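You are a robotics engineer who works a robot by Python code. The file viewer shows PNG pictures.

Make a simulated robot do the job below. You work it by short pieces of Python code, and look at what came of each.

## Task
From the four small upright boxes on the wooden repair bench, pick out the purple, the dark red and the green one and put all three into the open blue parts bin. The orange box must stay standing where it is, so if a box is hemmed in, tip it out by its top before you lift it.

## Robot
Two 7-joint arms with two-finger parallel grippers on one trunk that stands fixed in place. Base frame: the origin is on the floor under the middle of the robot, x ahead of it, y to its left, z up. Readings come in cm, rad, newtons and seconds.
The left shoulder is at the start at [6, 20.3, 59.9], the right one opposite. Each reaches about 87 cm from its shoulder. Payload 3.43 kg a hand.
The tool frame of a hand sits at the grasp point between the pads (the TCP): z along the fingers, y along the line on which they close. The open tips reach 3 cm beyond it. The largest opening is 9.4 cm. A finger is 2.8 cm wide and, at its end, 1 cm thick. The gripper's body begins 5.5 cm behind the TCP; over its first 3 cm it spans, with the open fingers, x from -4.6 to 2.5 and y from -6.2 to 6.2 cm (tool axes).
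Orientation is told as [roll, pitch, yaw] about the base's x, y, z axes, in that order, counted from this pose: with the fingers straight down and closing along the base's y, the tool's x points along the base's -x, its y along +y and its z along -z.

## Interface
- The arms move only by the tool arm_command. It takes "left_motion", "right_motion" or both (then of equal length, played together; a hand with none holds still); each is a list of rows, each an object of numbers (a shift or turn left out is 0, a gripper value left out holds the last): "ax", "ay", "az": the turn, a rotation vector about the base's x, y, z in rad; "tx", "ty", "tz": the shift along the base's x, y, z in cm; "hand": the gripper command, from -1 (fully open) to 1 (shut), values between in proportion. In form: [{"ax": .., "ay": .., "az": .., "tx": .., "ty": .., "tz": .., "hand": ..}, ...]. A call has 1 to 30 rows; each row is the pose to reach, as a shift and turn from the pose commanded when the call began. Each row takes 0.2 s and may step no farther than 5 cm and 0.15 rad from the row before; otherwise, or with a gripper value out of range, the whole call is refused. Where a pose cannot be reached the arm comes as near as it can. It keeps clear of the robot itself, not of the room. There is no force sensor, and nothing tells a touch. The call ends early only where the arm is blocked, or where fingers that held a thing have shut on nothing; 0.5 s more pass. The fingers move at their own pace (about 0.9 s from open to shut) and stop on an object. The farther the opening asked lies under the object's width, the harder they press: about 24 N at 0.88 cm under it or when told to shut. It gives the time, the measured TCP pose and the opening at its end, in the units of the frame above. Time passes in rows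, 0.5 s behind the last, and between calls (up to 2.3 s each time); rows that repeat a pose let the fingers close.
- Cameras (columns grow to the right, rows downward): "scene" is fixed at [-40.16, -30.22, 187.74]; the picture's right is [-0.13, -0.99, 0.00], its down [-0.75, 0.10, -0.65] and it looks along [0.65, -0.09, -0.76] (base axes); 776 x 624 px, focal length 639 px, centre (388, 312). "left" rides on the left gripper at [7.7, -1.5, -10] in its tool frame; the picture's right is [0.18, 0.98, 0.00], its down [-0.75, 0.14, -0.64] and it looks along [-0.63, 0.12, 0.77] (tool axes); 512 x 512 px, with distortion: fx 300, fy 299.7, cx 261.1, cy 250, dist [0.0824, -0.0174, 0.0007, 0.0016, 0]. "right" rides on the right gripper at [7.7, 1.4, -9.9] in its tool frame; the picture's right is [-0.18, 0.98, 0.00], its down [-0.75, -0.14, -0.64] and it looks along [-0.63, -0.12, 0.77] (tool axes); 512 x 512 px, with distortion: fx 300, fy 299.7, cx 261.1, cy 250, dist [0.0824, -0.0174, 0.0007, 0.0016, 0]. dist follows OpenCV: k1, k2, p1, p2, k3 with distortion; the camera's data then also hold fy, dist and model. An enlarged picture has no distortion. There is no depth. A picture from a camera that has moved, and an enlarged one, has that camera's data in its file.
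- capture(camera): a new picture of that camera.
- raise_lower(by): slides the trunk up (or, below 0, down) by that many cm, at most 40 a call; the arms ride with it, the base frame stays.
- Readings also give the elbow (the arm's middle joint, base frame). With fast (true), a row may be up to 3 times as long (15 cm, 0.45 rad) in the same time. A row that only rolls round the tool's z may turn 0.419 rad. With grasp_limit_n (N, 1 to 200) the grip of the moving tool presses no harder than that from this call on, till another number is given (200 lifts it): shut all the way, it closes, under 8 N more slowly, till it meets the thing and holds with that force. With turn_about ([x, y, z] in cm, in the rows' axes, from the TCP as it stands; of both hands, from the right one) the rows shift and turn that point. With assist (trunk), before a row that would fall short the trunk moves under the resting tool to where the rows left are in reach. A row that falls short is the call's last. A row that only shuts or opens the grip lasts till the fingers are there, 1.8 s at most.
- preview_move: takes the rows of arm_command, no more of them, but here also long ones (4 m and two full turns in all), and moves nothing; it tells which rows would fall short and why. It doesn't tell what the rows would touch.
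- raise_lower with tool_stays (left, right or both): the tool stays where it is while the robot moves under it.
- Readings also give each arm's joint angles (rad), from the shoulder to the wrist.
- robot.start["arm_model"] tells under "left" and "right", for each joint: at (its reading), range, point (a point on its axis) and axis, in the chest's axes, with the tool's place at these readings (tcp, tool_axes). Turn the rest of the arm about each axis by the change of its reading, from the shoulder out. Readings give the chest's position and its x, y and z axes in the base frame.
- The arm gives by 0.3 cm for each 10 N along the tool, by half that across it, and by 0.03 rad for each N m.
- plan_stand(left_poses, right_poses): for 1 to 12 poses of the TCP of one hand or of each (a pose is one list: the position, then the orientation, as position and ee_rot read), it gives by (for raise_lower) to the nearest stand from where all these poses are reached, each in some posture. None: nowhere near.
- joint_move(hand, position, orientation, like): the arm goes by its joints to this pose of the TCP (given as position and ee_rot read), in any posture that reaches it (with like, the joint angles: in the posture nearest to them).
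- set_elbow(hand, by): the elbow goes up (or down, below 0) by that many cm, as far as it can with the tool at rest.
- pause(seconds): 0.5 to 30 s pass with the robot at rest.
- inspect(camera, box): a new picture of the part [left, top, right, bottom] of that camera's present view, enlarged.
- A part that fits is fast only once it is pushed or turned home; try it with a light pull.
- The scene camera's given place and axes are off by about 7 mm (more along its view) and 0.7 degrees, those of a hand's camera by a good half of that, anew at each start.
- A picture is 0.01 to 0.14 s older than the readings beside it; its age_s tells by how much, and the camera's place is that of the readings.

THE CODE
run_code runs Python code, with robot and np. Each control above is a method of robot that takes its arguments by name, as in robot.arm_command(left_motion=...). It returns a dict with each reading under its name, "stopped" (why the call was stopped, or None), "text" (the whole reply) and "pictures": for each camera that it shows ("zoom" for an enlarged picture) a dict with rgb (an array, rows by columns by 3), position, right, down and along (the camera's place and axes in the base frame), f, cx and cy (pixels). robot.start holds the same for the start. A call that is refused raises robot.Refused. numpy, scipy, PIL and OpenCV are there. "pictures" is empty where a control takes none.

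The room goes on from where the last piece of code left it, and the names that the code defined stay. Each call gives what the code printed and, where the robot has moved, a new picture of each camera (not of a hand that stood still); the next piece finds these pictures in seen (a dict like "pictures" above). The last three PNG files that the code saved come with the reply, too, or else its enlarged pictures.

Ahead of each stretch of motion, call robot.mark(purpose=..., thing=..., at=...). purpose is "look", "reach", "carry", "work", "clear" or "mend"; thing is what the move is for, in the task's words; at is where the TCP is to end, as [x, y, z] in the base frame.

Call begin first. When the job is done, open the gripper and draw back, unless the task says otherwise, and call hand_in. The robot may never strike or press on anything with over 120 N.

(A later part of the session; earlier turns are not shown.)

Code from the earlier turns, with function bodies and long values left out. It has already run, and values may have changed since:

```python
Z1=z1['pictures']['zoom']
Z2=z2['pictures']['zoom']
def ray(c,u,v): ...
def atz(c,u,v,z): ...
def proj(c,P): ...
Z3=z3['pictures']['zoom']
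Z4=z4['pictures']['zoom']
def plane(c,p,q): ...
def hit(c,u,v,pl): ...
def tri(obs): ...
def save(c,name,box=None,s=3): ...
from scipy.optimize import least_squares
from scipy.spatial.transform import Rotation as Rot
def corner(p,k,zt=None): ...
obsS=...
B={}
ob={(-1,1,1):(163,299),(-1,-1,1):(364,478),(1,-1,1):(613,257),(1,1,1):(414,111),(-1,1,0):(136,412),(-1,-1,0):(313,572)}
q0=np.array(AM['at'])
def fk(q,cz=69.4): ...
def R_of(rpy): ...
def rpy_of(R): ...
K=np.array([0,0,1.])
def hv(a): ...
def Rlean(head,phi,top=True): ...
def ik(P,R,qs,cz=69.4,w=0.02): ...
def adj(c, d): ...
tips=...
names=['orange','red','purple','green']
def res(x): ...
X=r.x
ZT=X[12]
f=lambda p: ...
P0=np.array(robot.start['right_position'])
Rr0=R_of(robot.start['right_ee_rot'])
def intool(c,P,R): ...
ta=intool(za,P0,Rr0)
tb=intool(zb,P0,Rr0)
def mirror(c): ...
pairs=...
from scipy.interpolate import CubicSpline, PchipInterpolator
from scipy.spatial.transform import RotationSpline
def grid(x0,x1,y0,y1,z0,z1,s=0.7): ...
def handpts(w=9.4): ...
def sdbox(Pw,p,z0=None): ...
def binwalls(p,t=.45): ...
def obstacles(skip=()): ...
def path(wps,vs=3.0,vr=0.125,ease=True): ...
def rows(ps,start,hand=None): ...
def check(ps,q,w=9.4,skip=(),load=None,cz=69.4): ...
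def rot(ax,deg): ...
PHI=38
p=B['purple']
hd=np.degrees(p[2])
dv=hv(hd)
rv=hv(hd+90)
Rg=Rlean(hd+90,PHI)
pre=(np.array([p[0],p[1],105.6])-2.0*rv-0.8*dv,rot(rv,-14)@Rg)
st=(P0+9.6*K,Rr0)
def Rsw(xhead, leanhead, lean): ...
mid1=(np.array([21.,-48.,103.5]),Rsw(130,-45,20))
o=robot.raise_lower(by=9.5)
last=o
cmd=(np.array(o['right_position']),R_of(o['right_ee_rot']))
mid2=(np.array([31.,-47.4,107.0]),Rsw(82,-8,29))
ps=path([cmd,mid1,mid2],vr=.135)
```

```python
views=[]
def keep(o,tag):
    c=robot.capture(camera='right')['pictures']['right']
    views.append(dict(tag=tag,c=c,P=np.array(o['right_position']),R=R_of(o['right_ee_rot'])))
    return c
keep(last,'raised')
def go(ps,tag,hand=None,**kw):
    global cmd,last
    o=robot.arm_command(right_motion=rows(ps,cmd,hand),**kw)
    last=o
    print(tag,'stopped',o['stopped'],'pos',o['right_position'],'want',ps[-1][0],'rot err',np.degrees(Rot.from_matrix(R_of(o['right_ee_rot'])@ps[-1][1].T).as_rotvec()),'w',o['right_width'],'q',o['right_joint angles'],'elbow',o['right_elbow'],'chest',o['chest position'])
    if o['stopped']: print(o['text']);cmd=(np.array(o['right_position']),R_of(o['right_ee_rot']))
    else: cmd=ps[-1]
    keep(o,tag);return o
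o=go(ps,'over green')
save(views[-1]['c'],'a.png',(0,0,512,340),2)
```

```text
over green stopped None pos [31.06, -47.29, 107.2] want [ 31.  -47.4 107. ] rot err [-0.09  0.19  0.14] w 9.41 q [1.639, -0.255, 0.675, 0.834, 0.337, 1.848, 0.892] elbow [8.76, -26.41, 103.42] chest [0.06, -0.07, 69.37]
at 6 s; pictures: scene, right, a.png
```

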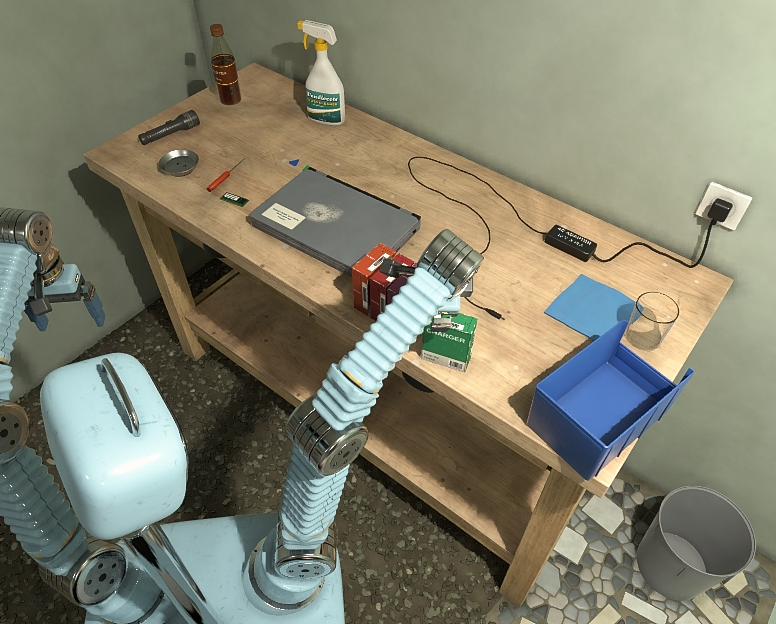

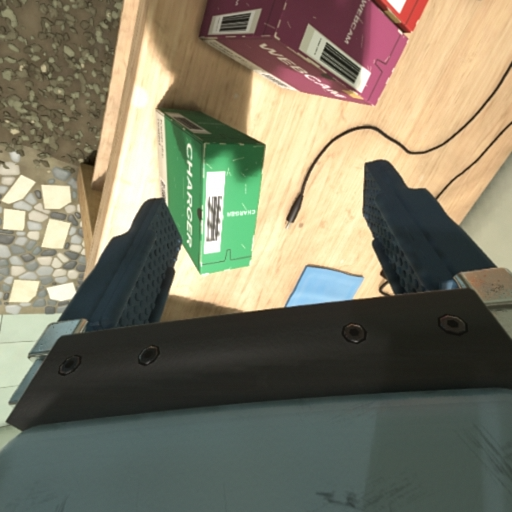

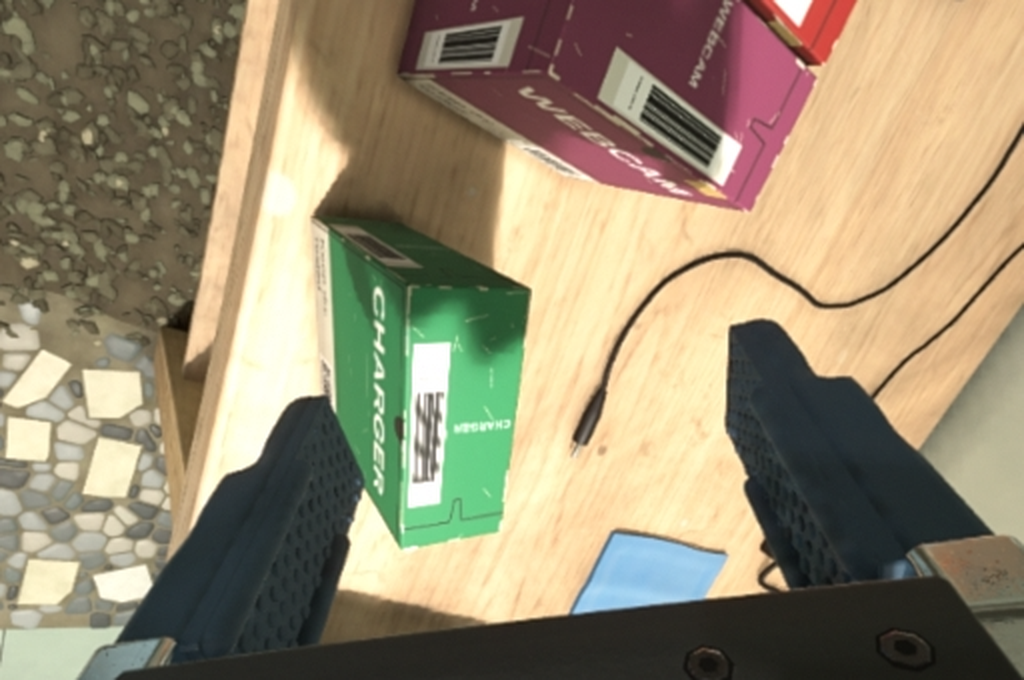

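```python
V1=views[-1]['c']
OBS=[]  # (cam, kind, object, key, uv, sigma)
for n in names:
    for k,uv in obsS[n].items(): OBS.append((Z1,'s',n,k,uv,1.5))
def addv(c,d,s=2,sig=0.8,off=(0,0)):
    for n,o in d.items():
        for k,uv in o.items(): OBS.append((c,'r',n,k,np.array(uv)/s+off,sig))
addv(V1,{'green':{(1,1,1):(408,286),(1,-1,1):(530,289),(-1,1,1):(401,548),(-1,-1,1):(499,531),(1,1,0):(312,217),(1,-1,0):(397,221)},
 'purple':{(-1,-1,1):(550,74),(1,-1,1):(749,212),(1,1,1):(817,77),(-1,-1,0):(399,75)},'red':{(1,-1,1):(822,66)}})
FREE=[[(V1,'r',(301,225.5),.8),(Z2,'s',(86,91),1.5)],[(V1,'r',(141,97.5),1.5),(Z1,'s',(390,573),2)]]
def finger_res(dr,g):
    a=adj(ta,dr);b=adj(tb,dr);out=[]
    pts={'tip+':(g[0],4.705,g[1]),'tip-':(-g[0],4.705,g[1]),'bolt in':(g[2],g[3],g[5]),'bolt out':(g[2],g[4],g[5])}
    for n,P in pts.items():
        out.append((proj(a,np.array(P)*[1,-1,1])[0]-pairs[n][0])/2);out.append((proj(b,P)[0]-pairs[n][1])/2)
    out.append([(g[1]-2.9)/.2]);return np.concatenate(out)
def bundle(show=True):
    global ZT,DS,DR,G
    cams={id(o[0]):0 for o in OBS if o[1]=='r'};cams={k:i for i,k in enumerate(cams)}
    nf=len(FREE)
    def res(x):
        ds=x[:6];dr=x[6:12];zt=x[12];g=x[37:43];fr=x[43:43+2*nf].reshape(-1,2);pv=x[43+2*nf:].reshape(-1,6)
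        out=[ds[:3]/[.5,.5,.8],ds[3:]/.009,dr[:3]/.25,dr[3:]/.005,(pv/[.08,.08,.08,.002,.002,.002]).ravel()]
        A=lambda c,k:adj(c,ds) if k=='s' else adj(c,dr+pv[cams[id(c)]])
        for Z,P,uv in tips: out.append((proj(adj(Z,ds),np.array(P)-[.45,0,0])[0]-uv)/9)
        out.append(finger_res(dr,g))
        for F,xy in zip(FREE,fr):
            for c,k,uv,s in F: out.append((proj(A(c,k),[*xy,zt])[0]-uv)/s)
        hi=plane(adj(Z4,dr),(0,419),(45,433));out.append([(hit(adj(Z3,ds),262,68,hi)[2]-(zt-.15))/.3])
        for c,kd,n,k,uv,s in OBS:
            i=names.index(n);out.append((proj(A(c,kd),corner(x[13+6*i:19+6*i],k,zt))[0]-uv)/s)
        return np.concatenate(out)
    x=np.concatenate([X[:13]]+[B[n] for n in names]+[[1.35,2.9,2.5,2.1,3.9,-6.5]]+[atz(F[1][0],*F[1][2],ZT)[:2] for F in FREE]+[np.zeros(6*len(cams))])
    r=least_squares(res,x,loss='soft_l1',x_scale='jac');x=r.x;ZT=x[12];DS=x[:6];DR=x[6:12];G=x[37:43]
    sd=np.sqrt(np.diag(np.linalg.inv(r.jac.T@r.jac)))
    print('ds',DS*[1,1,1,57,57,57],'dr',DR*[1,1,1,57,57,57],'ZT',ZT,sd[12],'g',G,'rms',np.sqrt(np.mean(r.fun**2)),'max',np.abs(r.fun).max(),np.abs(r.fun).argmax(),len(r.fun))
    print('per view',x[43+2*nf:].reshape(-1,6)*[1,1,1,57,57,57])
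    for i,n in enumerate(names): B[n]=x[13+6*i:19+6*i];print(n,B[n],round(np.degrees(B[n][2]),2),'sd',sd[13+6*i:19+6*i])
    return r
r=bundle()
```

```text
ds [-0.13  0.13 -0.97  0.03 -0.38 -0.76] dr [-0.2   0.1   0.14  0.17 -0.14 -0.12] ZT 88.02655788288182 0.25787703458118333 g [ 1.38  2.84  2.29  2.17  3.97 -6.3 ] rms 0.569460998735763 max 1.9987711424162313 108 120
per view [[ 0.   -0.03 -0.02  0.04 -0.03 -0.03]]
orange [ 48.45 -38.06  -0.78   8.92   3.98  11.76] -44.54 sd [0.23 0.12 0.01 0.11 0.08 0.12]
red [ 45.16 -41.28  -0.79   8.88   3.96  11.81] -45.49 sd [0.22 0.12 0.01 0.11 0.07 0.13]
purple [ 42.1  -44.3   -0.79   8.81   3.95  11.88] -45.27 sd [0.19 0.11 0.01 0.09 0.05 0.11]
green [ 31.55 -50.22   1.08   8.83   3.79  11.94] 61.98 sd [0.14 0.13 0.01 0.07 0.06 0.13]
at 6 s; pictures: none, as the robot has not moved
```

```python
p=B['purple'];hd=np.degrees(p[2]);dv=hv(hd);rv=hv(hd+90)
Rg=Rlean(hd+90,PHI)
pre=(np.array([p[0],p[1],104.9])-2.0*rv-0.4*dv,rot(rv,-10)@Rg)
mid=(np.array([36.,-46.4,106.8]),rot(rv,-17)@Rlean(60,27))
ps=path([cmd,mid,pre],vr=.135)
check(ps,last['right_joint angles'])
pv=robot.preview_move(right_motion=rows(ps,cmd))['text'];print(pv)
if 'every row' in pv:
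    o=go(ps,'above purple')
    save(views[-1]['c'],'a.png',(80,0,430,320),3)
```

```text
0 [ 31.54 -47.3  107.  ] err 0.00 reach 63.5 [0.81 0.31 1.87 0.97] | fing green 2.73 | body green 10.41 
1 [ 32.61 -47.09 106.98] err 0.00 reach 64.6 [0.69 0.13 1.94 1.18] | fing green 2.49 | body green 10.00 
2 [ 34.   -46.81 106.92] err 0.42 reach 65.3 [ 0.59 -0.01  2.01  1.4 ] | fing green 2.31 | body green 9.52 
3 [ 35.49 -46.51 106.84] err 1.07 reach 65.3 [0.58 0.   2.01 1.56] | fing green 2.21 | body green 9.00 
4 [ 37.07 -46.17 106.58] err 1.00 reach 65.6 [0.54 0.   2.01 1.72] | fing green 3.01 | body green 8.21 
5 [ 38.71 -45.81 105.86] err 0.16 reach 65.8 [0.49 0.   2.01 1.87] | fing purple 2.40 | body green 6.87 
6 [ 39.83 -45.55 105.23] err 0.00 reach 65.3 [0.59 0.11 1.92 1.92] | fing purple 1.28 | body green 5.87 
7 [ 40.4  -45.42 104.9 ] err 0.00 reach 64.9 [0.65 0.16 1.86 1.94] | fing purple 1.00 | body green 5.39 
right hand would fall short: row 3, 4, 5, 6 (row 3: joint 6 at its end (1 is at the shoulder); short by 1.2 cm and 0.105 rad; another posture of the arm reaches the last pose; with assist the robot looks for a place from which the rows are in reach)
at 6 s; pictures: scene
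```

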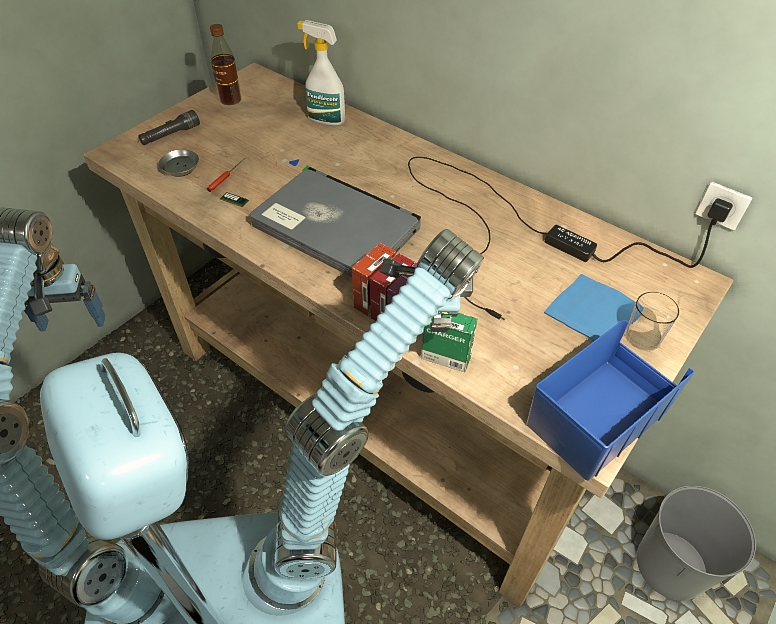

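```python
mid=(np.array([36.,-46.4,106.8]),Rsw(60,10,35))
ps=path([cmd,mid,pre],vr=.135)
check(ps,last['right_joint angles'])
pv=robot.preview_move(right_motion=rows(ps,cmd))['text'];print(pv)
if 'every row' in pv:
    o=go(ps,'above purple')
    save(views[-1]['c'],'a.png',(80,0,430,320),3)
```

```text
0 [ 31.48 -47.31 107.  ] err 0.00 reach 63.1 [0.85 0.35 1.83 0.94] | fing green 2.65 | body green 10.35 
1 [ 32.43 -47.13 106.98] err 0.00 reach 63.3 [0.84 0.37 1.83 1.05] | fing green 2.22 | body green 9.78 
2 [ 33.63 -46.89 106.94] err 0.00 reach 63.3 [0.83 0.39 1.82 1.18] | fing green 1.73 | body green 9.07 
3 [ 34.89 -46.63 106.87] err 0.00 reach 63.4 [0.82 0.4  1.8  1.32] | fing green 1.35 | body green 8.38 
4 [ 36.24 -46.35 106.78] err 0.00 reach 63.8 [0.78 0.34 1.8  1.49] | fing green 2.24 | body green 7.75 
5 [ 37.62 -46.05 106.39] err 0.00 reach 64.3 [0.72 0.11 1.82 1.73] | fing purple 2.87 | body green 7.05 
6 [ 38.99 -45.74 105.72] err 0.00 reach 64.7 [ 0.67 -0.02  1.85  1.9 ] | fing purple 1.70 | body green 6.23 
7 [ 39.92 -45.53 105.18] err 0.00 reach 64.9 [ 0.65 -0.04  1.86  1.99] | fing purple 1.15 | body green 5.67 
8 [ 40.4  -45.42 104.9 ] err 0.00 reach 64.9 [ 0.65 -0.04  1.86  2.03] | fing purple 1.00 | body green 5.39 
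every row is in reach
above purple stopped None pos [40.37, -45.49, 105.02] want [ 40.4  -45.42 104.9 ] rot err [0.24 0.17 0.22] w 9.41 q [1.225, 0.232, 1.276, 0.602, -0.166, 1.895, 2.077] elbow [12.03, -38.35, 98.49] chest [0.08, -0.11, 69.37]
at 8 s; pictures: scene, right, a.png
```

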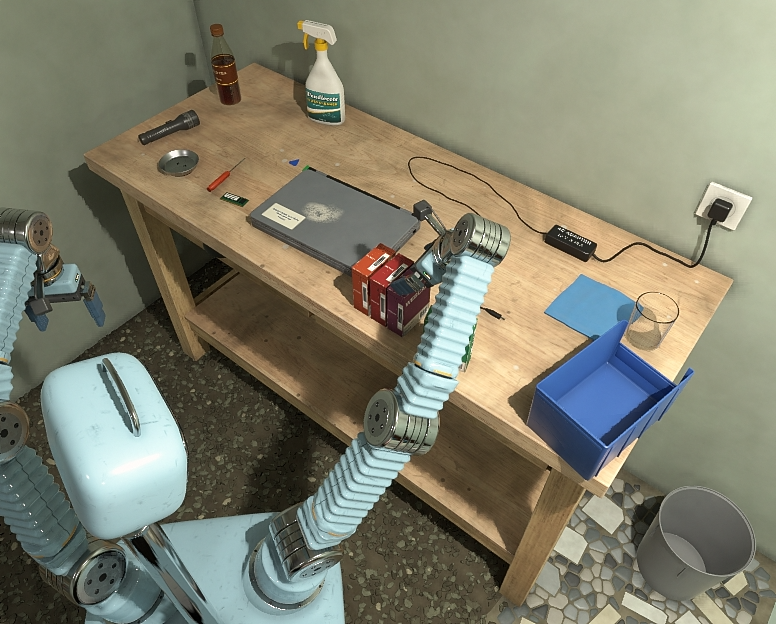

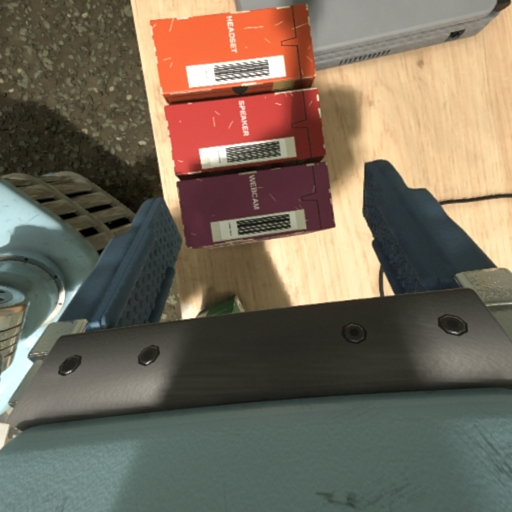

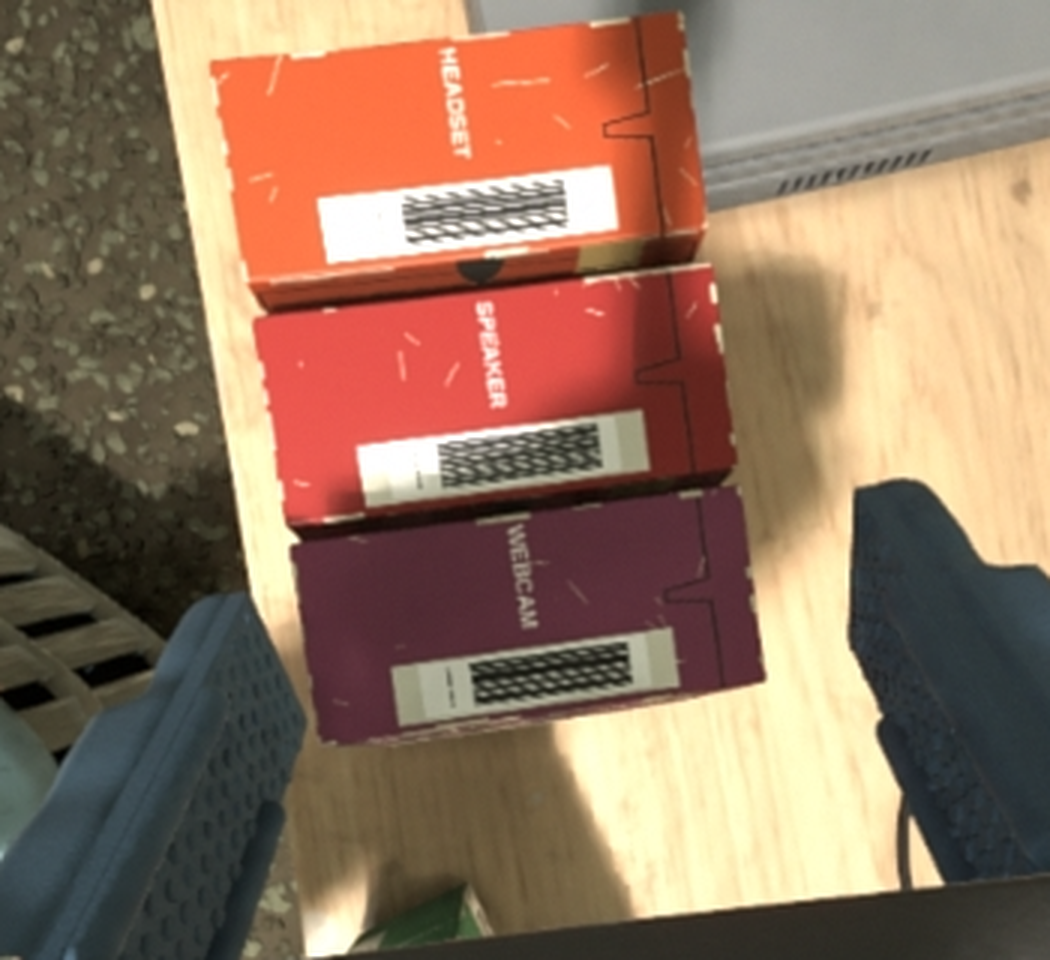

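```python
V2=views[-1]['c']
addv(V2,{'orange':{(-1,1,1):(210,61),(1,1,1):(683,12),(1,-1,1):(708,229),(-1,-1,1):(249,286)},
'red':{(-1,1,1):(252,319),(1,1,1):(713,263),(1,-1,1):(737,467),(-1,-1,1):(286,526)},
'purple':{(-1,1,1):(289,545),(1,1,1):(740,485),(1,-1,1):(766,680),(-1,-1,1):(321,742)}},s=3,sig=.6,off=(80,0))
r=bundle()
def grasp_plan(n,head,phi=PHI,side=-1.25,dz=-0.7):
    p=B[n];rv=hv(head);return (np.array([p[0],p[1],ZT+p[5]+dz])+side*rv,Rlean(head,phi))
p=B['purple'];hd=np.degrees(p[2]);dv=hv(hd);rv=hv(hd+90)
g=grasp_plan('purple',hd+90)
e1=(g[0]+3.7*K-0.5*rv-0.12*dv,rot(rv,-2.5)@g[1])
e2=(g[0]+2.0*K-0.2*rv,g[1])
ps=path([cmd,e1,e2,g],vs=1.0,vr=.06)
check(ps,last['right_joint angles'])
check(ps[-1:],last['right_joint angles'],skip=('purple',),w=8.7)
print(robot.preview_move(right_motion=rows(ps,cmd))['text'])
```

```text
ds [-0.14  0.11 -0.79  0.   -0.39 -0.76] dr [-0.21  0.12  0.11  0.21 -0.11 -0.15] ZT 87.99496018899434 0.19572566897380014 g [ 1.38  2.82  2.29  2.17  3.96 -6.34] rms 0.5800565595641713 max 2.0060607828236954 114 150
per view [[-0.   -0.09 -0.01  0.06 -0.04 -0.02]
 [ 0.02  0.03 -0.04 -0.    0.02 -0.02]]
orange [ 48.42 -38.04  -0.78   8.89   3.97  11.77] -44.97 sd [0.14 0.09 0.   0.06 0.04 0.09]
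red [ 45.17 -41.25  -0.79   8.91   3.91  11.78] -45.2 sd [0.13 0.08 0.   0.06 0.04 0.1 ]
purple [ 42.15 -44.26  -0.79   8.85   3.9   11.85] -45.1 sd [0.12 0.08 0.   0.06 0.04 0.09]
green [ 31.56 -50.17   1.08   8.83   3.79  11.94] 62.0 sd [0.12 0.09 0.01 0.06 0.06 0.11]
0 [ 40.47 -45.42 104.6 ] err 0.00 reach 65.0 [ 0.64 -0.14  1.88  2.08] | fing purple 0.86 | body green 5.25 
1 [ 40.61 -45.42 103.94] err 0.00 reach 65.0 [ 0.63 -0.15  1.91  2.11] | fing purple 0.43 | body green 4.88 
2 [ 40.79 -45.41 102.99] err 0.00 reach 65.0 [ 0.64 -0.15  1.93  2.14] | fing purple 0.24 | body green 4.25 
3 [ 40.98 -45.36 102.04] err 0.00 reach 64.7 [ 0.68 -0.12  1.91  2.15] | fing purple 0.26 | body green 3.51 
4 [ 41.13 -45.28 101.08] err 0.00 reach 64.2 [ 0.74 -0.07  1.88  2.14] | fing purple 0.27 | body green 2.65 
5 [ 41.21 -45.21 100.11] err 0.00 reach 63.5 [ 0.82 -0.02  1.83  2.11] | fing purple 0.26 | body green 1.69 
6 [ 41.25 -45.17  99.47] err 0.00 reach 63.0 [0.87 0.02 1.8  2.08] | fing purple 0.26 | body green 1.04 
7 [ 41.26 -45.14  99.14] err 0.00 reach 62.7 [0.89 0.03 1.78 2.07] | fing purple 0.27 | body green 0.71 
0 [ 41.26 -45.14  99.14] err 0.00 reach 62.7 [0.89 0.05 1.78 2.06] | fing red 0.61 | body green 0.71 
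every row is in reach
at 8 s; pictures: scene
```

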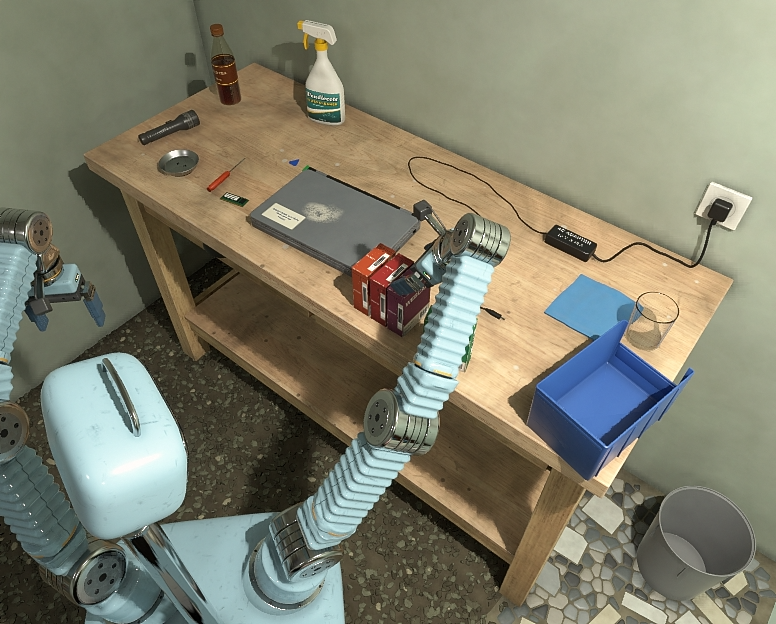

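```python
for n,(a,b) in pairs.items():
    print(n,tri([(mirror(adj(ta,DR)),*a),(adj(tb,DR),*b)]))
g=grasp_plan('purple',hd+90,dz=-0.4)
e1=(g[0]+3.3*K-0.4*rv-0.08*dv,rot(rv,-2.0)@g[1])
ps=path([cmd,e1],vs=1.0,vr=.06)
check(ps,last['right_joint angles'])
pv=robot.preview_move(right_motion=rows(ps,cmd))['text'];print(pv)
if 'every row' in pv:
    o=go(ps,'purple entry')
    save(views[-1]['c'],'a.png',(80,0,430,320),3)
```

```text
tip+ (array([1.4 , 4.7 , 2.79]), [0.01, 0.01])
tip- (array([-1.44,  4.76,  2.91]), [0.03, 0.03])
bolt in (array([ 2.28,  2.18, -6.32]), [0.01, 0.01])
bolt out (array([ 2.31,  3.96, -6.35]), [0.0, 0.0])
rail+ (array([1.1 , 4.61, 0.48]), [0.02, 0.02])
rail- (array([-1.17,  4.57,  0.54]), [0.02, 0.02])
0 [ 40.46 -45.42 104.63] err 0.00 reach 64.9 [ 0.65 -0.13  1.87  2.07] | fing purple 0.87 | body green 5.25 
1 [ 40.59 -45.4  104.09] err 0.00 reach 64.9 [ 0.64 -0.14  1.89  2.1 ] | fing purple 0.49 | body green 4.92 
2 [ 40.76 -45.39 103.42] err 0.00 reach 65.0 [ 0.64 -0.15  1.91  2.13] | fing purple 0.19 | body green 4.51 
3 [ 40.87 -45.38 102.97] err 0.00 reach 65.0 [ 0.64 -0.15  1.92  2.15] | fing purple 0.22 | body green 4.23 
4 [ 40.92 -45.37 102.74] err 0.00 reach 65.0 [ 0.63 -0.15  1.93  2.16] | fing purple 0.24 | body green 4.10 
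every row is in reach
purple entry stopped None pos [40.95, -45.44, 102.88] want [ 40.92 -45.37 102.74] rot err [ 0.3   0.29 -0.21] w 9.41 q [1.15, 0.291, 1.241, 0.592, -0.169, 1.962, 2.169] elbow [13.63, -39.45, 96.82] chest [0.08, -0.1, 69.35]
at 9 s; pictures: scene, right, a.png
```

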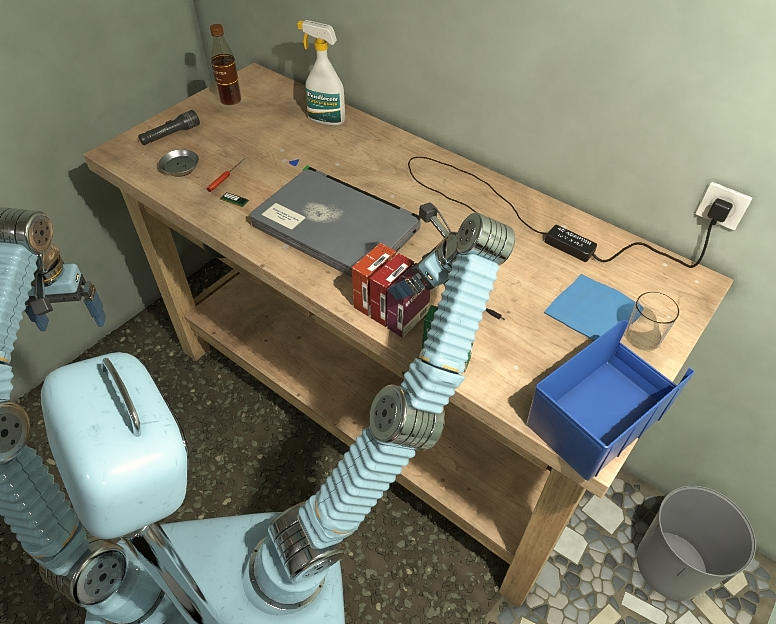

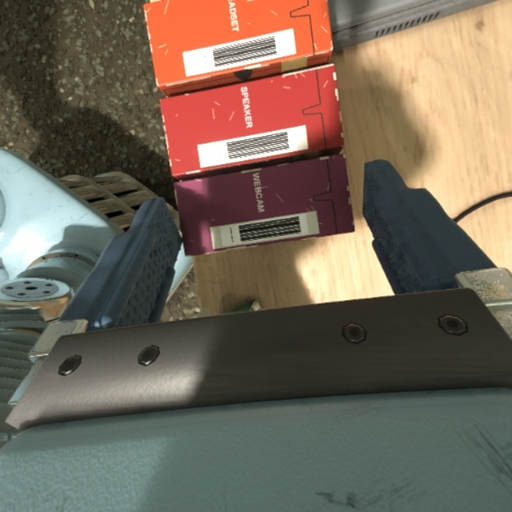

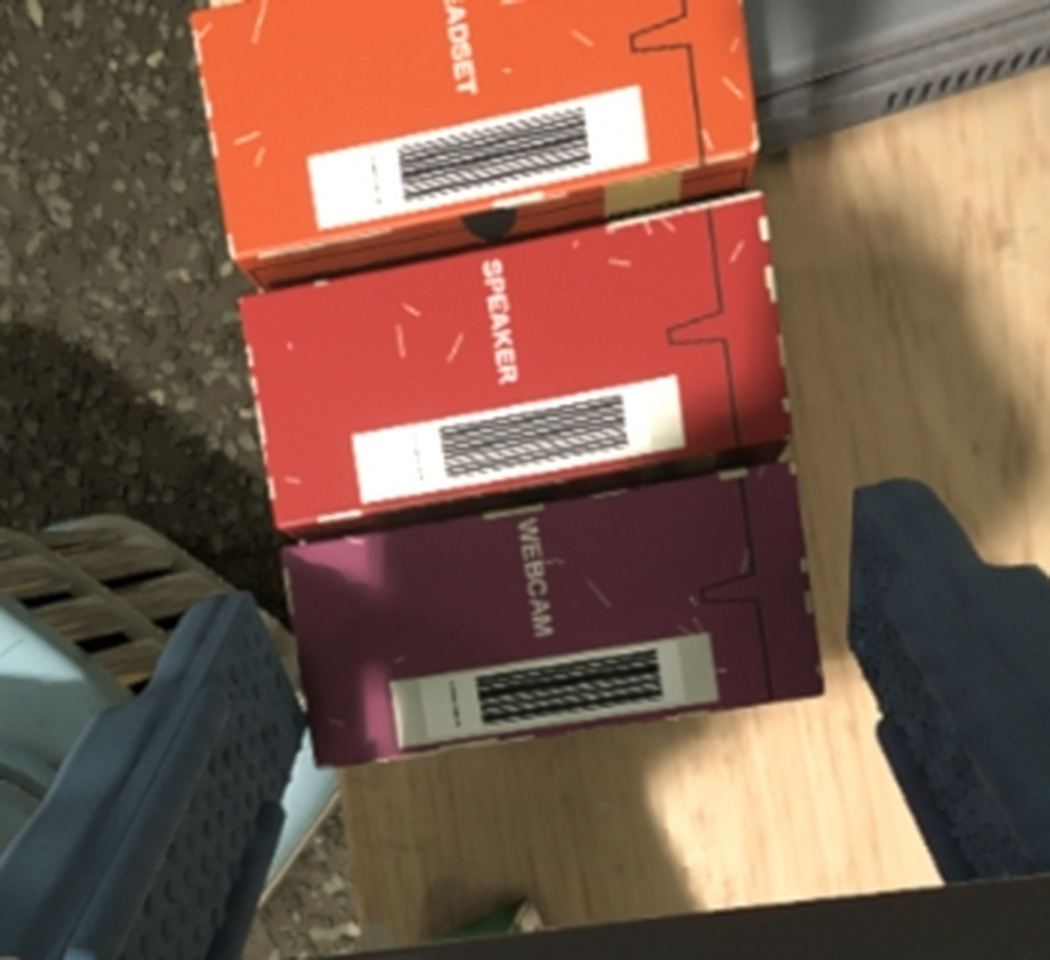

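```python
V3=views[-1]['c']
d3={'orange':{(-1,1,1):(190,14),(1,-1,1):(758,150),(-1,-1,1):(233,261)},
'red':{(-1,1,1):(238,299),(1,1,1):(762,191),(1,-1,1):(792,436),(-1,-1,1):(277,529)},
'purple':{(-1,1,1):(280,548),(1,1,1):(795,460),(1,-1,1):(825,692),(-1,-1,1):(317,769)}}
addv(V3,d3,s=3,sig=.6,off=(80,0))
r=bundle()
def local(v,n,o,s=3,off=(80,0)):
    c=adj(v['c'],DR);p=B[n]
    W={k:atz(c,*(np.array(uv)/s+off),ZT+p[5]) for k,uv in o.items()}
    for k,w in W.items(): print(k,'world',w,'tool',v['R'].T@(w-v['P']))
    m=np.mean(list(W.values()),0);print('centre',m,'minus model',m[:2]-p[:2]);return m
m=local(views[-1],'purple',d3['purple'])
print('reading minus command',views[-1]['P']-cmd[0],(views[-1]['P']-cmd[0])@dv)
```

```text
ds [-0.12  0.1  -0.74  0.01 -0.4  -0.78] dr [-0.21  0.16  0.06  0.19 -0.09 -0.14] ZT 88.14945768599458 0.19300282255339823 g [ 1.38  2.76  2.31  2.17  3.96 -6.4 ] rms 0.5760674385309282 max 2.0818381741461778 120 178
per view [[-0.02 -0.06 -0.03  0.06 -0.04 -0.03]
 [-0.04  0.06 -0.1  -0.   -0.01 -0.09]
 [ 0.1  -0.04  0.04 -0.    0.03  0.08]]
orange [ 48.29 -38.03  -0.78   8.88   3.95  11.76] -44.93 sd [0.13 0.09 0.   0.05 0.03 0.09]
red [ 45.06 -41.23  -0.79   8.9    3.91  11.76] -45.05 sd [0.12 0.08 0.   0.06 0.03 0.09]
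purple [ 42.04 -44.25  -0.79   8.84   3.89  11.82] -45.07 sd [0.12 0.08 0.   0.05 0.03 0.09]
green [ 31.5  -50.16   1.08   8.81   3.79  11.89] 62.02 sd [0.12 0.09 0.01 0.06 0.06 0.11]
(-1, 1, 1) world [ 40.18 -39.65  99.97] tool [ 1.07 -4.73  4.36]
(1, 1, 1) world [ 46.45 -45.96  99.97] tool [0.93 4.15 4.56]
(1, -1, 1) world [ 43.7  -48.67  99.97] tool [-2.11  4.15  2.18]
(-1, -1, 1) world [ 37.43 -42.45  99.97] tool [-2.02 -4.68  1.94]
centre [ 41.94 -44.18  99.97] minus model [-0.1   0.07]
reading minus command [ 0.03 -0.07  0.14] 0.07023292278070008
at 9 s; pictures: none, as the robot has not moved
```

```python
B['purple'][:2]=m[:2]
p=B['purple'];hd=np.degrees(p[2]);dv=hv(hd);rv=hv(hd+90)
g=grasp_plan('purple',hd+90,dz=-0.55,side=-1.2);g=(g[0]-0.06*dv,g[1])
e2=(g[0]+2.8*K-0.2*rv,rot(rv,-0.8)@g[1])
ps=path([cmd,e2,g],vs=0.9,vr=.05)
check(ps,last['right_joint angles'])
pv=robot.preview_move(right_motion=rows(ps,cmd))['text'];print(pv)
if 'every row' in pv:
    o=go(ps,'purple grasp')
    save(views[-1]['c'],'a.png',(80,0,430,320),3)
    robot.inspect(camera='scene',box=[345,200,515,370])
```

```text
0 [ 40.91 -45.21 102.47] err 0.00 reach 64.8 [ 0.66 -0.13  1.92  2.16] | fing purple 0.21 | body green 3.79 
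1 [ 40.91 -45.09 101.84] err 0.00 reach 64.5 [ 0.7  -0.09  1.9   2.15] | fing purple 0.20 | body green 3.27 
2 [ 40.93 -45.03 101.03] err 0.00 reach 63.9 [ 0.77 -0.04  1.86  2.13] | fing purple 0.17 | body green 2.49 
3 [ 40.98 -45.   100.23] err 0.00 reach 63.3 [0.83 0.01 1.82 2.09] | fing purple 0.18 | body green 1.68 
4 [ 41.02 -44.99  99.69] err 0.00 reach 62.9 [0.87 0.04 1.8  2.07] | fing purple 0.21 | body green 1.15 
5 [ 41.05 -44.99  99.42] err 0.00 reach 62.7 [0.89 0.05 1.79 2.06] | fing purple 0.22 | body green 0.88 
every row is in reach
purple grasp stopped None pos [41.07, -44.89, 99.54] want [ 41.05 -44.99  99.42] rot err [ 0.18 -0.12  0.12] w 9.41 q [1.513, 0.215, 1.379, 0.866, 0.01, 1.806, 2.093] elbow [9.92, -38.53, 98.27] chest [0.06, -0.09, 69.32]
at 11 s; pictures: scene, right, a.png
```

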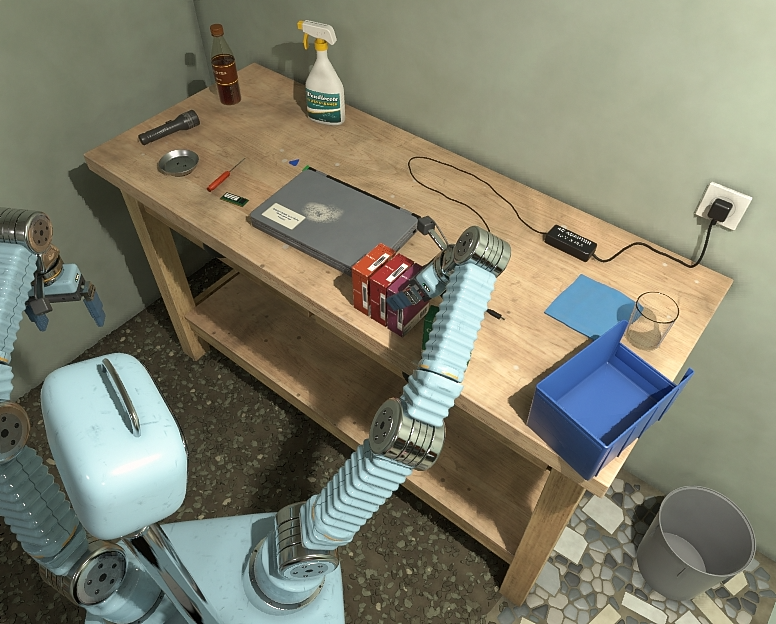

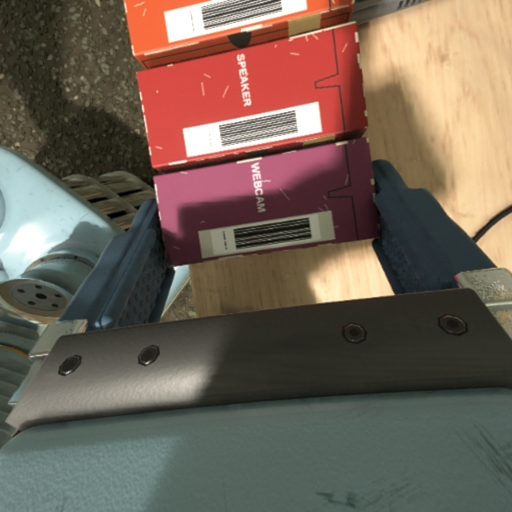

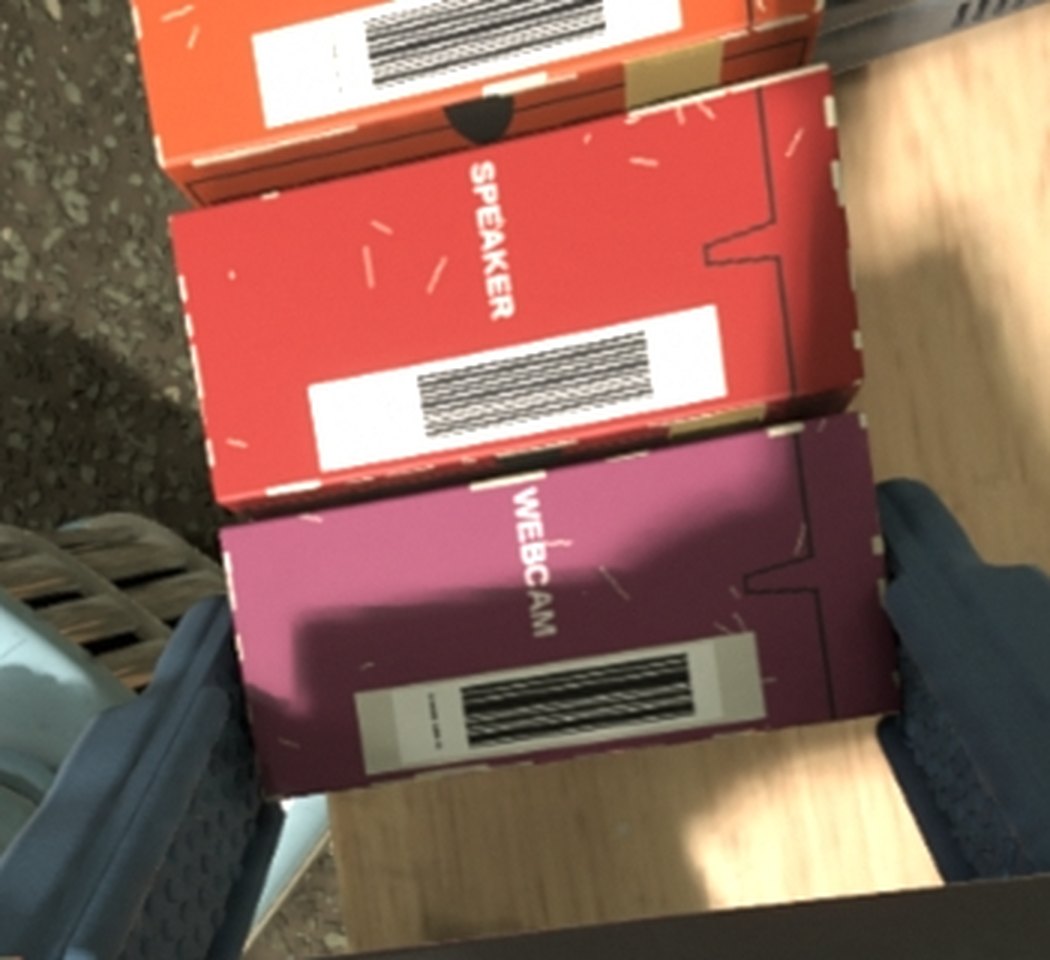

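```python
V4=views[-1]['c']
d4={'orange':{(-1,-1,1):(160,170)},
'red':{(-1,1,1):(167,217),(1,1,1):(829,62),(1,-1,1):(866,378),(-1,-1,1):(215,505)},
'purple':{(-1,1,1):(219,529),(1,1,1):(866,411),(1,-1,1):(901,713),(-1,-1,1):(264,800)}}
addv(V4,d4,s=3,sig=.6,off=(80,0))
r=bundle()
m=local(views[-1],'purple',d4['purple']);mr=local(views[-1],'red',d4['red'])
o=go([cmd],'purple shut',hand=1,grasp_limit_n=22)
save(views[-1]['c'],'a.png',(80,0,430,320),3)
```

```text
ds [-0.12  0.08 -0.64 -0.01 -0.4  -0.78] dr [-0.2   0.16  0.03  0.16 -0.13 -0.13] ZT 88.18501163002297 0.17474771602996372 g [ 1.38  2.73  2.3   2.18  3.97 -6.42] rms 0.6004758700624444 max 2.1651846078849957 126 202
per view [[-0.04 -0.06 -0.02  0.06 -0.05 -0.04]
 [-0.08  0.08 -0.07  0.   -0.02 -0.11]
 [ 0.06 -0.02  0.07 -0.    0.04  0.07]
 [ 0.05 -0.03 -0.06  0.   -0.    0.02]]
orange [ 48.22 -38.03  -0.78   8.86   3.95  11.75] -44.93 sd [0.11 0.08 0.   0.05 0.03 0.09]
red [ 45.   -41.22  -0.79   8.89   3.9   11.74] -44.98 sd [0.1  0.08 0.   0.05 0.03 0.09]
purple [ 41.98 -44.23  -0.79   8.81   3.88  11.81] -45.11 sd [0.1  0.07 0.   0.05 0.03 0.09]
green [ 31.46 -50.13   1.08   8.81   3.78  11.88] 62.02 sd [0.11 0.09 0.01 0.06 0.06 0.11]
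(-1, 1, 1) world [ 40.17 -39.75 100.  ] tool [ 2.64 -4.27  1.5 ]
(1, 1, 1) world [ 46.38 -45.96 100.  ] tool [2.64 4.51 1.49]
(1, -1, 1) world [ 43.61 -48.67 100.  ] tool [-0.41  4.46 -0.91]
(-1, -1, 1) world [ 37.48 -42.49 100.  ] tool [-0.38 -4.24 -0.88]
centre [ 41.91 -44.22 100.  ] minus model [-0.07  0.02]
(-1, 1, 1) world [ 43.17 -36.73  99.93] tool [ 5.94 -4.28  4.19]
(1, 1, 1) world [ 49.43 -42.97  99.93] tool [5.95 4.56 4.18]
(1, -1, 1) world [ 46.72 -45.71  99.93] tool [2.93 4.58 1.81]
(-1, -1, 1) world [ 40.4  -39.47  99.93] tool [ 2.88 -4.3   1.78]
centre [ 44.93 -41.22  99.93] minus model [-0.07  0.  ]
purple shut stopped None pos [41.09, -44.93, 99.77] want [ 41.05 -44.99  99.42] rot err [ 0.1  -0.29  0.2 ] w 8.83 q [1.501, 0.218, 1.374, 0.859, 0.005, 1.81, 2.093] elbow [9.99, -38.86, 98.01] chest [0.1, -0.04, 69.22]
at 12 s; pictures: scene, right, a.png
```

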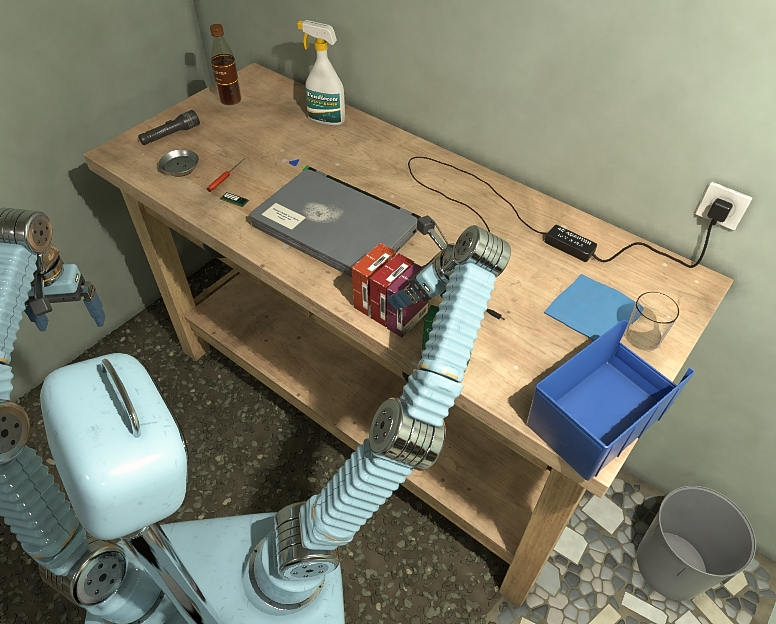

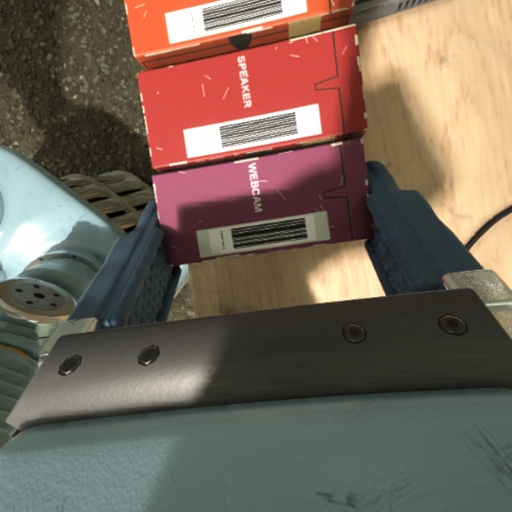

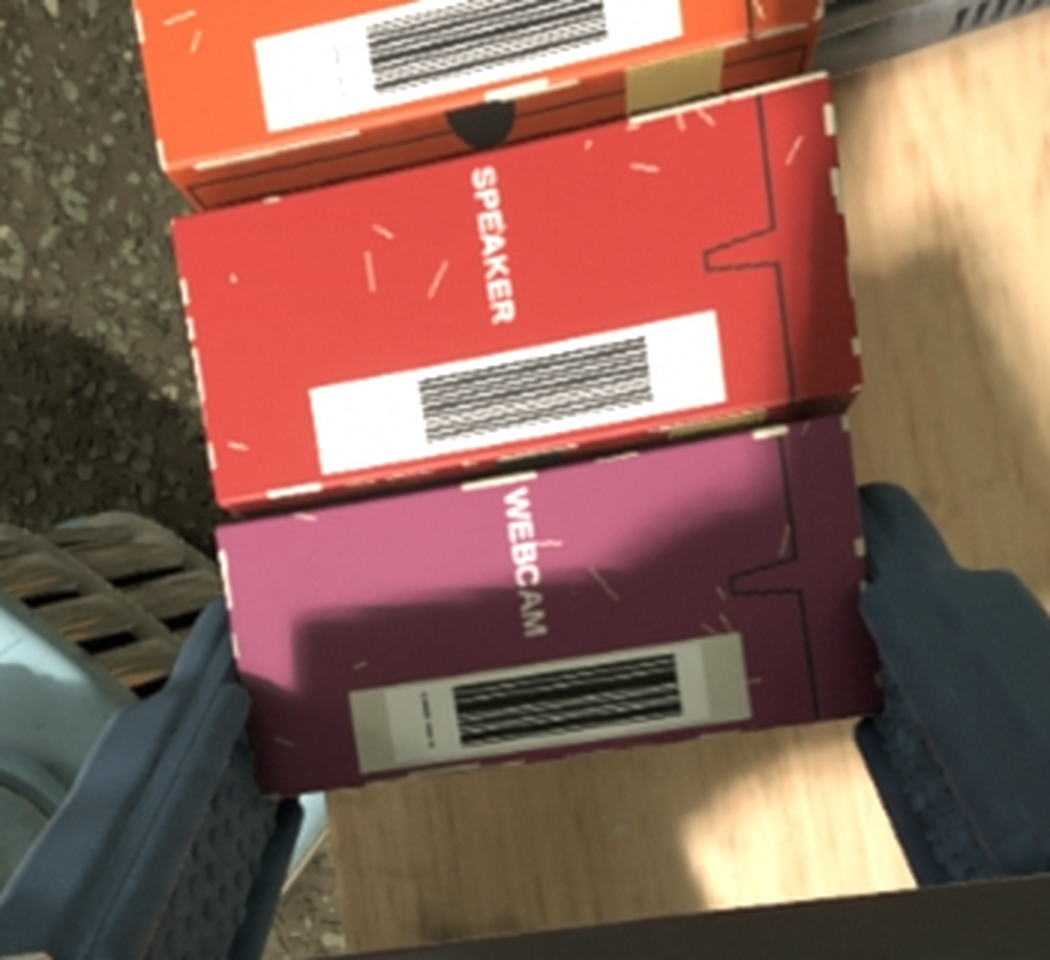

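```python
B['purple'][:2]=m[:2];B['red'][:2]=mr[:2]
Z2c=adj(Z2,DS)
f=lambda p:np.concatenate([proj(Z2c,corner(p,k))[0]-np.array(uv) for k,uv in ob.items()])
rr=least_squares(f,B['bin']);B['bin']=rr.x;print(B['bin'],np.degrees(B['bin'][2]),rr.fun)
bh=np.degrees(B['bin'][2]);bs=hv(bh);bt=hv(bh+90);bc=np.r_[B['bin'][:2],0]
def st_(P): return np.array([(P-bc)@bs,(P-bc)@bt,P[2]])
print('floor far-left corner',st_(atz(Z2c,367,235,ZT+.4)))
print('bin corner in raised view',proj(adj(views[0]['c'],DR),corner(B['bin'],(-1,1,1))),proj(adj(views[0]['c'],DR),corner(B['bin'],(-1,1,0))))
def loadpts(n,g):
    p=B[n];u=np.array([np.cos(p[2]),np.sin(p[2]),0]);v=np.array([-u[1],u[0],0])
    L=grid(-p[3]/2,p[3]/2,-p[4]/2,p[4]/2,0,p[5],.5)@np.stack([u,v,K])+np.array([p[0],p[1],ZT])
    return (L-g[0])@g[1]
def about(pose,piv,Rm): return (piv+Rm@(pose[0]-piv),Rm@pose[1])
p=B['purple'];g=cmd;LD=loadpts('purple',g)
piv=np.array([p[0],p[1],ZT])-dv*p[3]/2
tipps=[about(g,piv,rot(rv,-a)) for a in (1.5,4.5,8.5,13,17.5,21.5,24,25)]
foot=g[1].T@(np.array([p[0],p[1],ZT])-g[0])  # middle of the box's bottom in the tool frame
def byfoot(F,R): return (np.array(F,float)-R@foot,R)
Rb=Rlean(bh,PHI)
def inbin(s,z,tilt,t=0): return byfoot(bc+s*bs+t*bt+z*K,rot(bt,-tilt)@Rb)
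T=tipps[-1]
w1=(T[0]+4*K-1.8*dv-0.35*rv,T[1])
w2=(T[0]+10.5*K-5.5*dv-1.0*rv,rot(rv,-3)@T[1])
w3=(np.array([24.5,-43.5,113.5]),rot(hv(-2+90),-8)@rot(hv(-2),-14)@Rlean(-2,PHI))
w4=inbin(-7.5,102.6,20)
ps=path([T,w1,w2,w3,w4],vs=3,vr=.12)
check(tipps+ps,last['right_joint angles'],w=8.8,skip=('purple',),load=LD)
print(len(ps),robot.preview_move(right_motion=rows(tipps[1::2]+ps,cmd))['text'])
```

```text
[ 15.52 -75.31  -1.01  23.15  14.47  11.91] -57.667897262442736 [ 3.08  3.37  1.2  -2.11 -0.28 -0.28  0.39  0.46 -3.9  -3.8  -0.87  2.29]
floor far-left corner [10.56  6.38 88.59]
bin corner in raised view [[-153.45  400.28]] [[ 49.72 208.59]]
0 [ 40.84 -44.78  99.53] err 0.00 reach 62.3 [0.92 0.06 1.76 2.04] | fing red 0.51 | body green 0.83 | load bench -0.00
1 [ 40.42 -44.35  99.73] err 0.00 reach 61.5 [0.99 0.3  1.73 1.86] | fing red 0.51 | body green 0.78 | load bench -0.00
2 [ 39.84 -43.78  99.94] err 0.00 reach 60.3 [1.08 0.53 1.72 1.66] | fing red 0.51 | body green 0.75 | load bench -0.00
3 [ 39.18 -43.12 100.11] err 0.00 reach 58.9 [1.18 0.65 1.69 1.53] | fing red 0.51 | body green 0.76 | load bench -0.00
4 [ 38.52 -42.45 100.21] err 0.00 reach 57.4 [1.27 0.72 1.65 1.42] | fing red 0.54 | body green 0.89 | load bench -0.00
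5 [ 37.93 -41.86 100.23] err 0.00 reach 56.0 [1.35 0.77 1.61 1.33] | fing red 0.73 | body green 1.06 | load bench -0.00
6 [ 37.55 -41.48 100.22] err 0.00 reach 55.1 [1.4  0.8  1.58 1.28] | fing red 0.87 | body green 1.15 | load bench -0.00
7 [ 37.41 -41.34 100.21] err 0.00 reach 54.8 [1.42 0.81 1.57 1.26] | fing red 0.93 | body green 1.24 | load bench -0.00
8 [ 37.02 -41.08 101.29] err 0.00 reach 55.5 [1.39 0.81 1.6  1.28] | fing red 1.87 | body green 2.40 | load red 0.45
9 [ 36.2  -40.52 103.44] err 0.00 reach 56.8 [1.31 0.81 1.66 1.33] | fing red 3.73 | body green 4.75 | load red 0.64
10 [ 35.15 -39.7  106.08] err 0.00 reach 58.3 [1.22 0.82 1.73 1.38] | fing red 6.02 | body green 7.68 | load red 0.78
11 [ 34.1  -38.77 108.68] err 0.00 reach 59.8 [1.12 0.83 1.79 1.42] | fing red 8.47 | body green 10.60 | load red 0.84
12 [ 32.43 -38.16 110.94] err 0.00 reach 60.8 [1.05 0.85 1.83 1.46] | fing red 11.08 | body green 13.41 | load red 2.29
13 [ 30.55 -38.69 112.  ] err 0.00 reach 60.8 [1.05 0.87 1.84 1.52] | fing green 11.72 | body green 15.19 | load green 3.35
14 [ 29.39 -39.37 112.54] err 0.00 reach 60.9 [1.05 0.88 1.84 1.6 ] | fing green 11.72 | body green 16.19 | load green 2.87
15 [ 28.41 -40.09 112.9 ] err 0.00 reach 60.9 [1.04 0.89 1.84 1.68] | fing green 11.74 | body green 16.92 | load green 3.04
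16 [ 27.51 -40.86 113.15] err 0.00 reach 60.9 [1.04 0.89 1.83 1.76] | fing green 11.87 | body green 17.52 | load green 3.21
17 [ 26.61 -41.66 113.34] err 0.00 reach 60.9 [1.04 0.89 1.83 1.84] | fing green 11.97 | body green 18.04 | load green 3.24
18 [ 25.67 -42.5  113.45] err 0.00 reach 60.9 [1.04 0.89 1.82 1.91] | fing green 12.08 | body green 18.55 | load green 3.35
19 [ 24.63 -43.39 113.5 ] err 0.00 reach 60.9 [1.04 0.88 1.81 1.98] | fing green 12.23 | body green 19.17 | load green 3.65
20 [ 23.43 -44.44 113.5 ] err 0.00 reach 60.8 [1.05 0.88 1.8  2.05] | fing green 12.35 | body wN 19.62 | load green 3.99
21 [ 22.04 -45.83 113.5 ] err 0.00 reach 60.7 [1.06 0.88 1.78 2.11] | fing green 12.51 | body wN 19.17 | load green 4.42
22 [ 20.42 -47.66 113.48] err 0.00 reach 60.6 [1.07 0.88 1.75 2.15] | fing green 12.59 | body wN 18.70 | load green 4.79
23 [ 18.61 -49.93 113.45] err 0.00 reach 60.5 [1.07 0.88 1.71 2.19] | fing green 12.62 | body wN 18.25 | load green 4.81
24 [ 16.86 -52.32 113.4 ] err 0.00 reach 60.5 [1.07 0.89 1.66 2.22] | fing wN 11.59 | body wN 17.80 | load wN 4.32
25 [ 15.19 -54.75 113.32] err 0.00 reach 60.6 [1.07 0.9  1.61 2.24] | fing wN 11.13 | body wN 17.20 | load wN 3.12
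26 [ 13.57 -57.23 113.22] err 0.00 reach 60.7 [1.05 0.91 1.56 2.27] | fing wN 10.77 | body wN 16.51 | load wN 2.69
27 [ 11.99 -59.72 113.1 ] err 0.00 reach 61.0 [1.03 0.91 1.51 2.3 ] | fing wN 10.45 | body wN 15.75 | load wN 2.19
28 [ 10.44 -62.24 112.94] err 0.00 reach 61.5 [0.99 0.91 1.47 2.34] | fing wN 9.96 | body wN 14.95 | load wL 1.88
29 [  9.43 -63.93 112.83] err 0.00 reach 61.9 [0.96 0.91 1.44 2.38] | fing wN 9.90 | body wN 14.41 | load wN 2.22
30 [  8.92 -64.77 112.77] err 0.00 reach 62.1 [0.94 0.9  1.43 2.4 ] | fing wN 9.91 | body wN 14.14 | load wN 2.57
23 every row is in reach
at 12 s; pictures: scene
```

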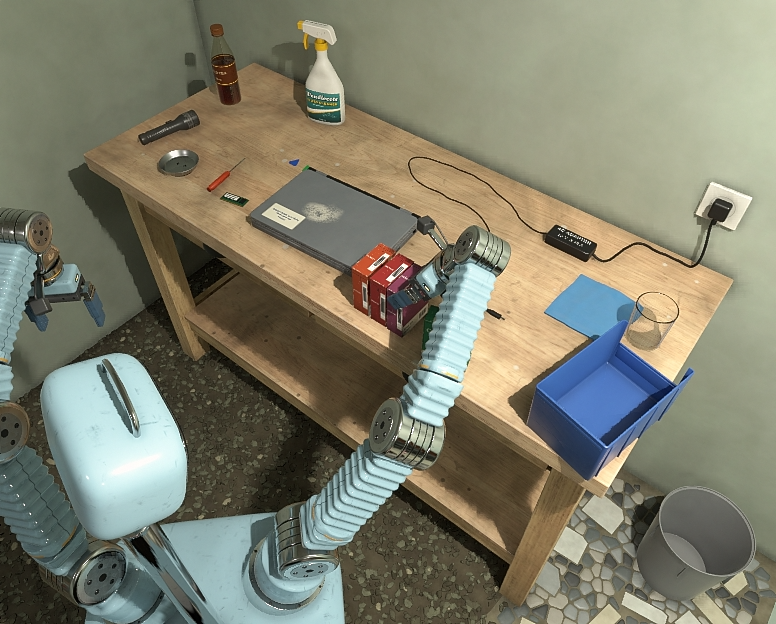

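```python
robot.mark(purpose='work',thing='purple box: tip it out by its top',at=[float(v) for v in T[0]])
o=go(tipps,'purple tipped',hand=1,grasp_limit_n=14)
save(views[-1]['c'],'a.png',(80,0,430,320),3)
zz=robot.inspect(camera='scene',box=[335,210,515,380])['pictures']['zoom'];save(zz,'b.png',None,1)
```

```text
purple tipped stopped None pos [37.32, -41.27, 100.56] want [ 37.41 -41.34 100.21] rot err [ 0.33 -0.63 -0.14] w 8.85 q [1.607, -0.464, 0.538, 1.417, 0.836, 1.587, 1.258] elbow [8.59, -19.57, 103.91] chest [0.08, 0.02, 69.38]
at 14 s; pictures: scene, right, a.png, b.png
```

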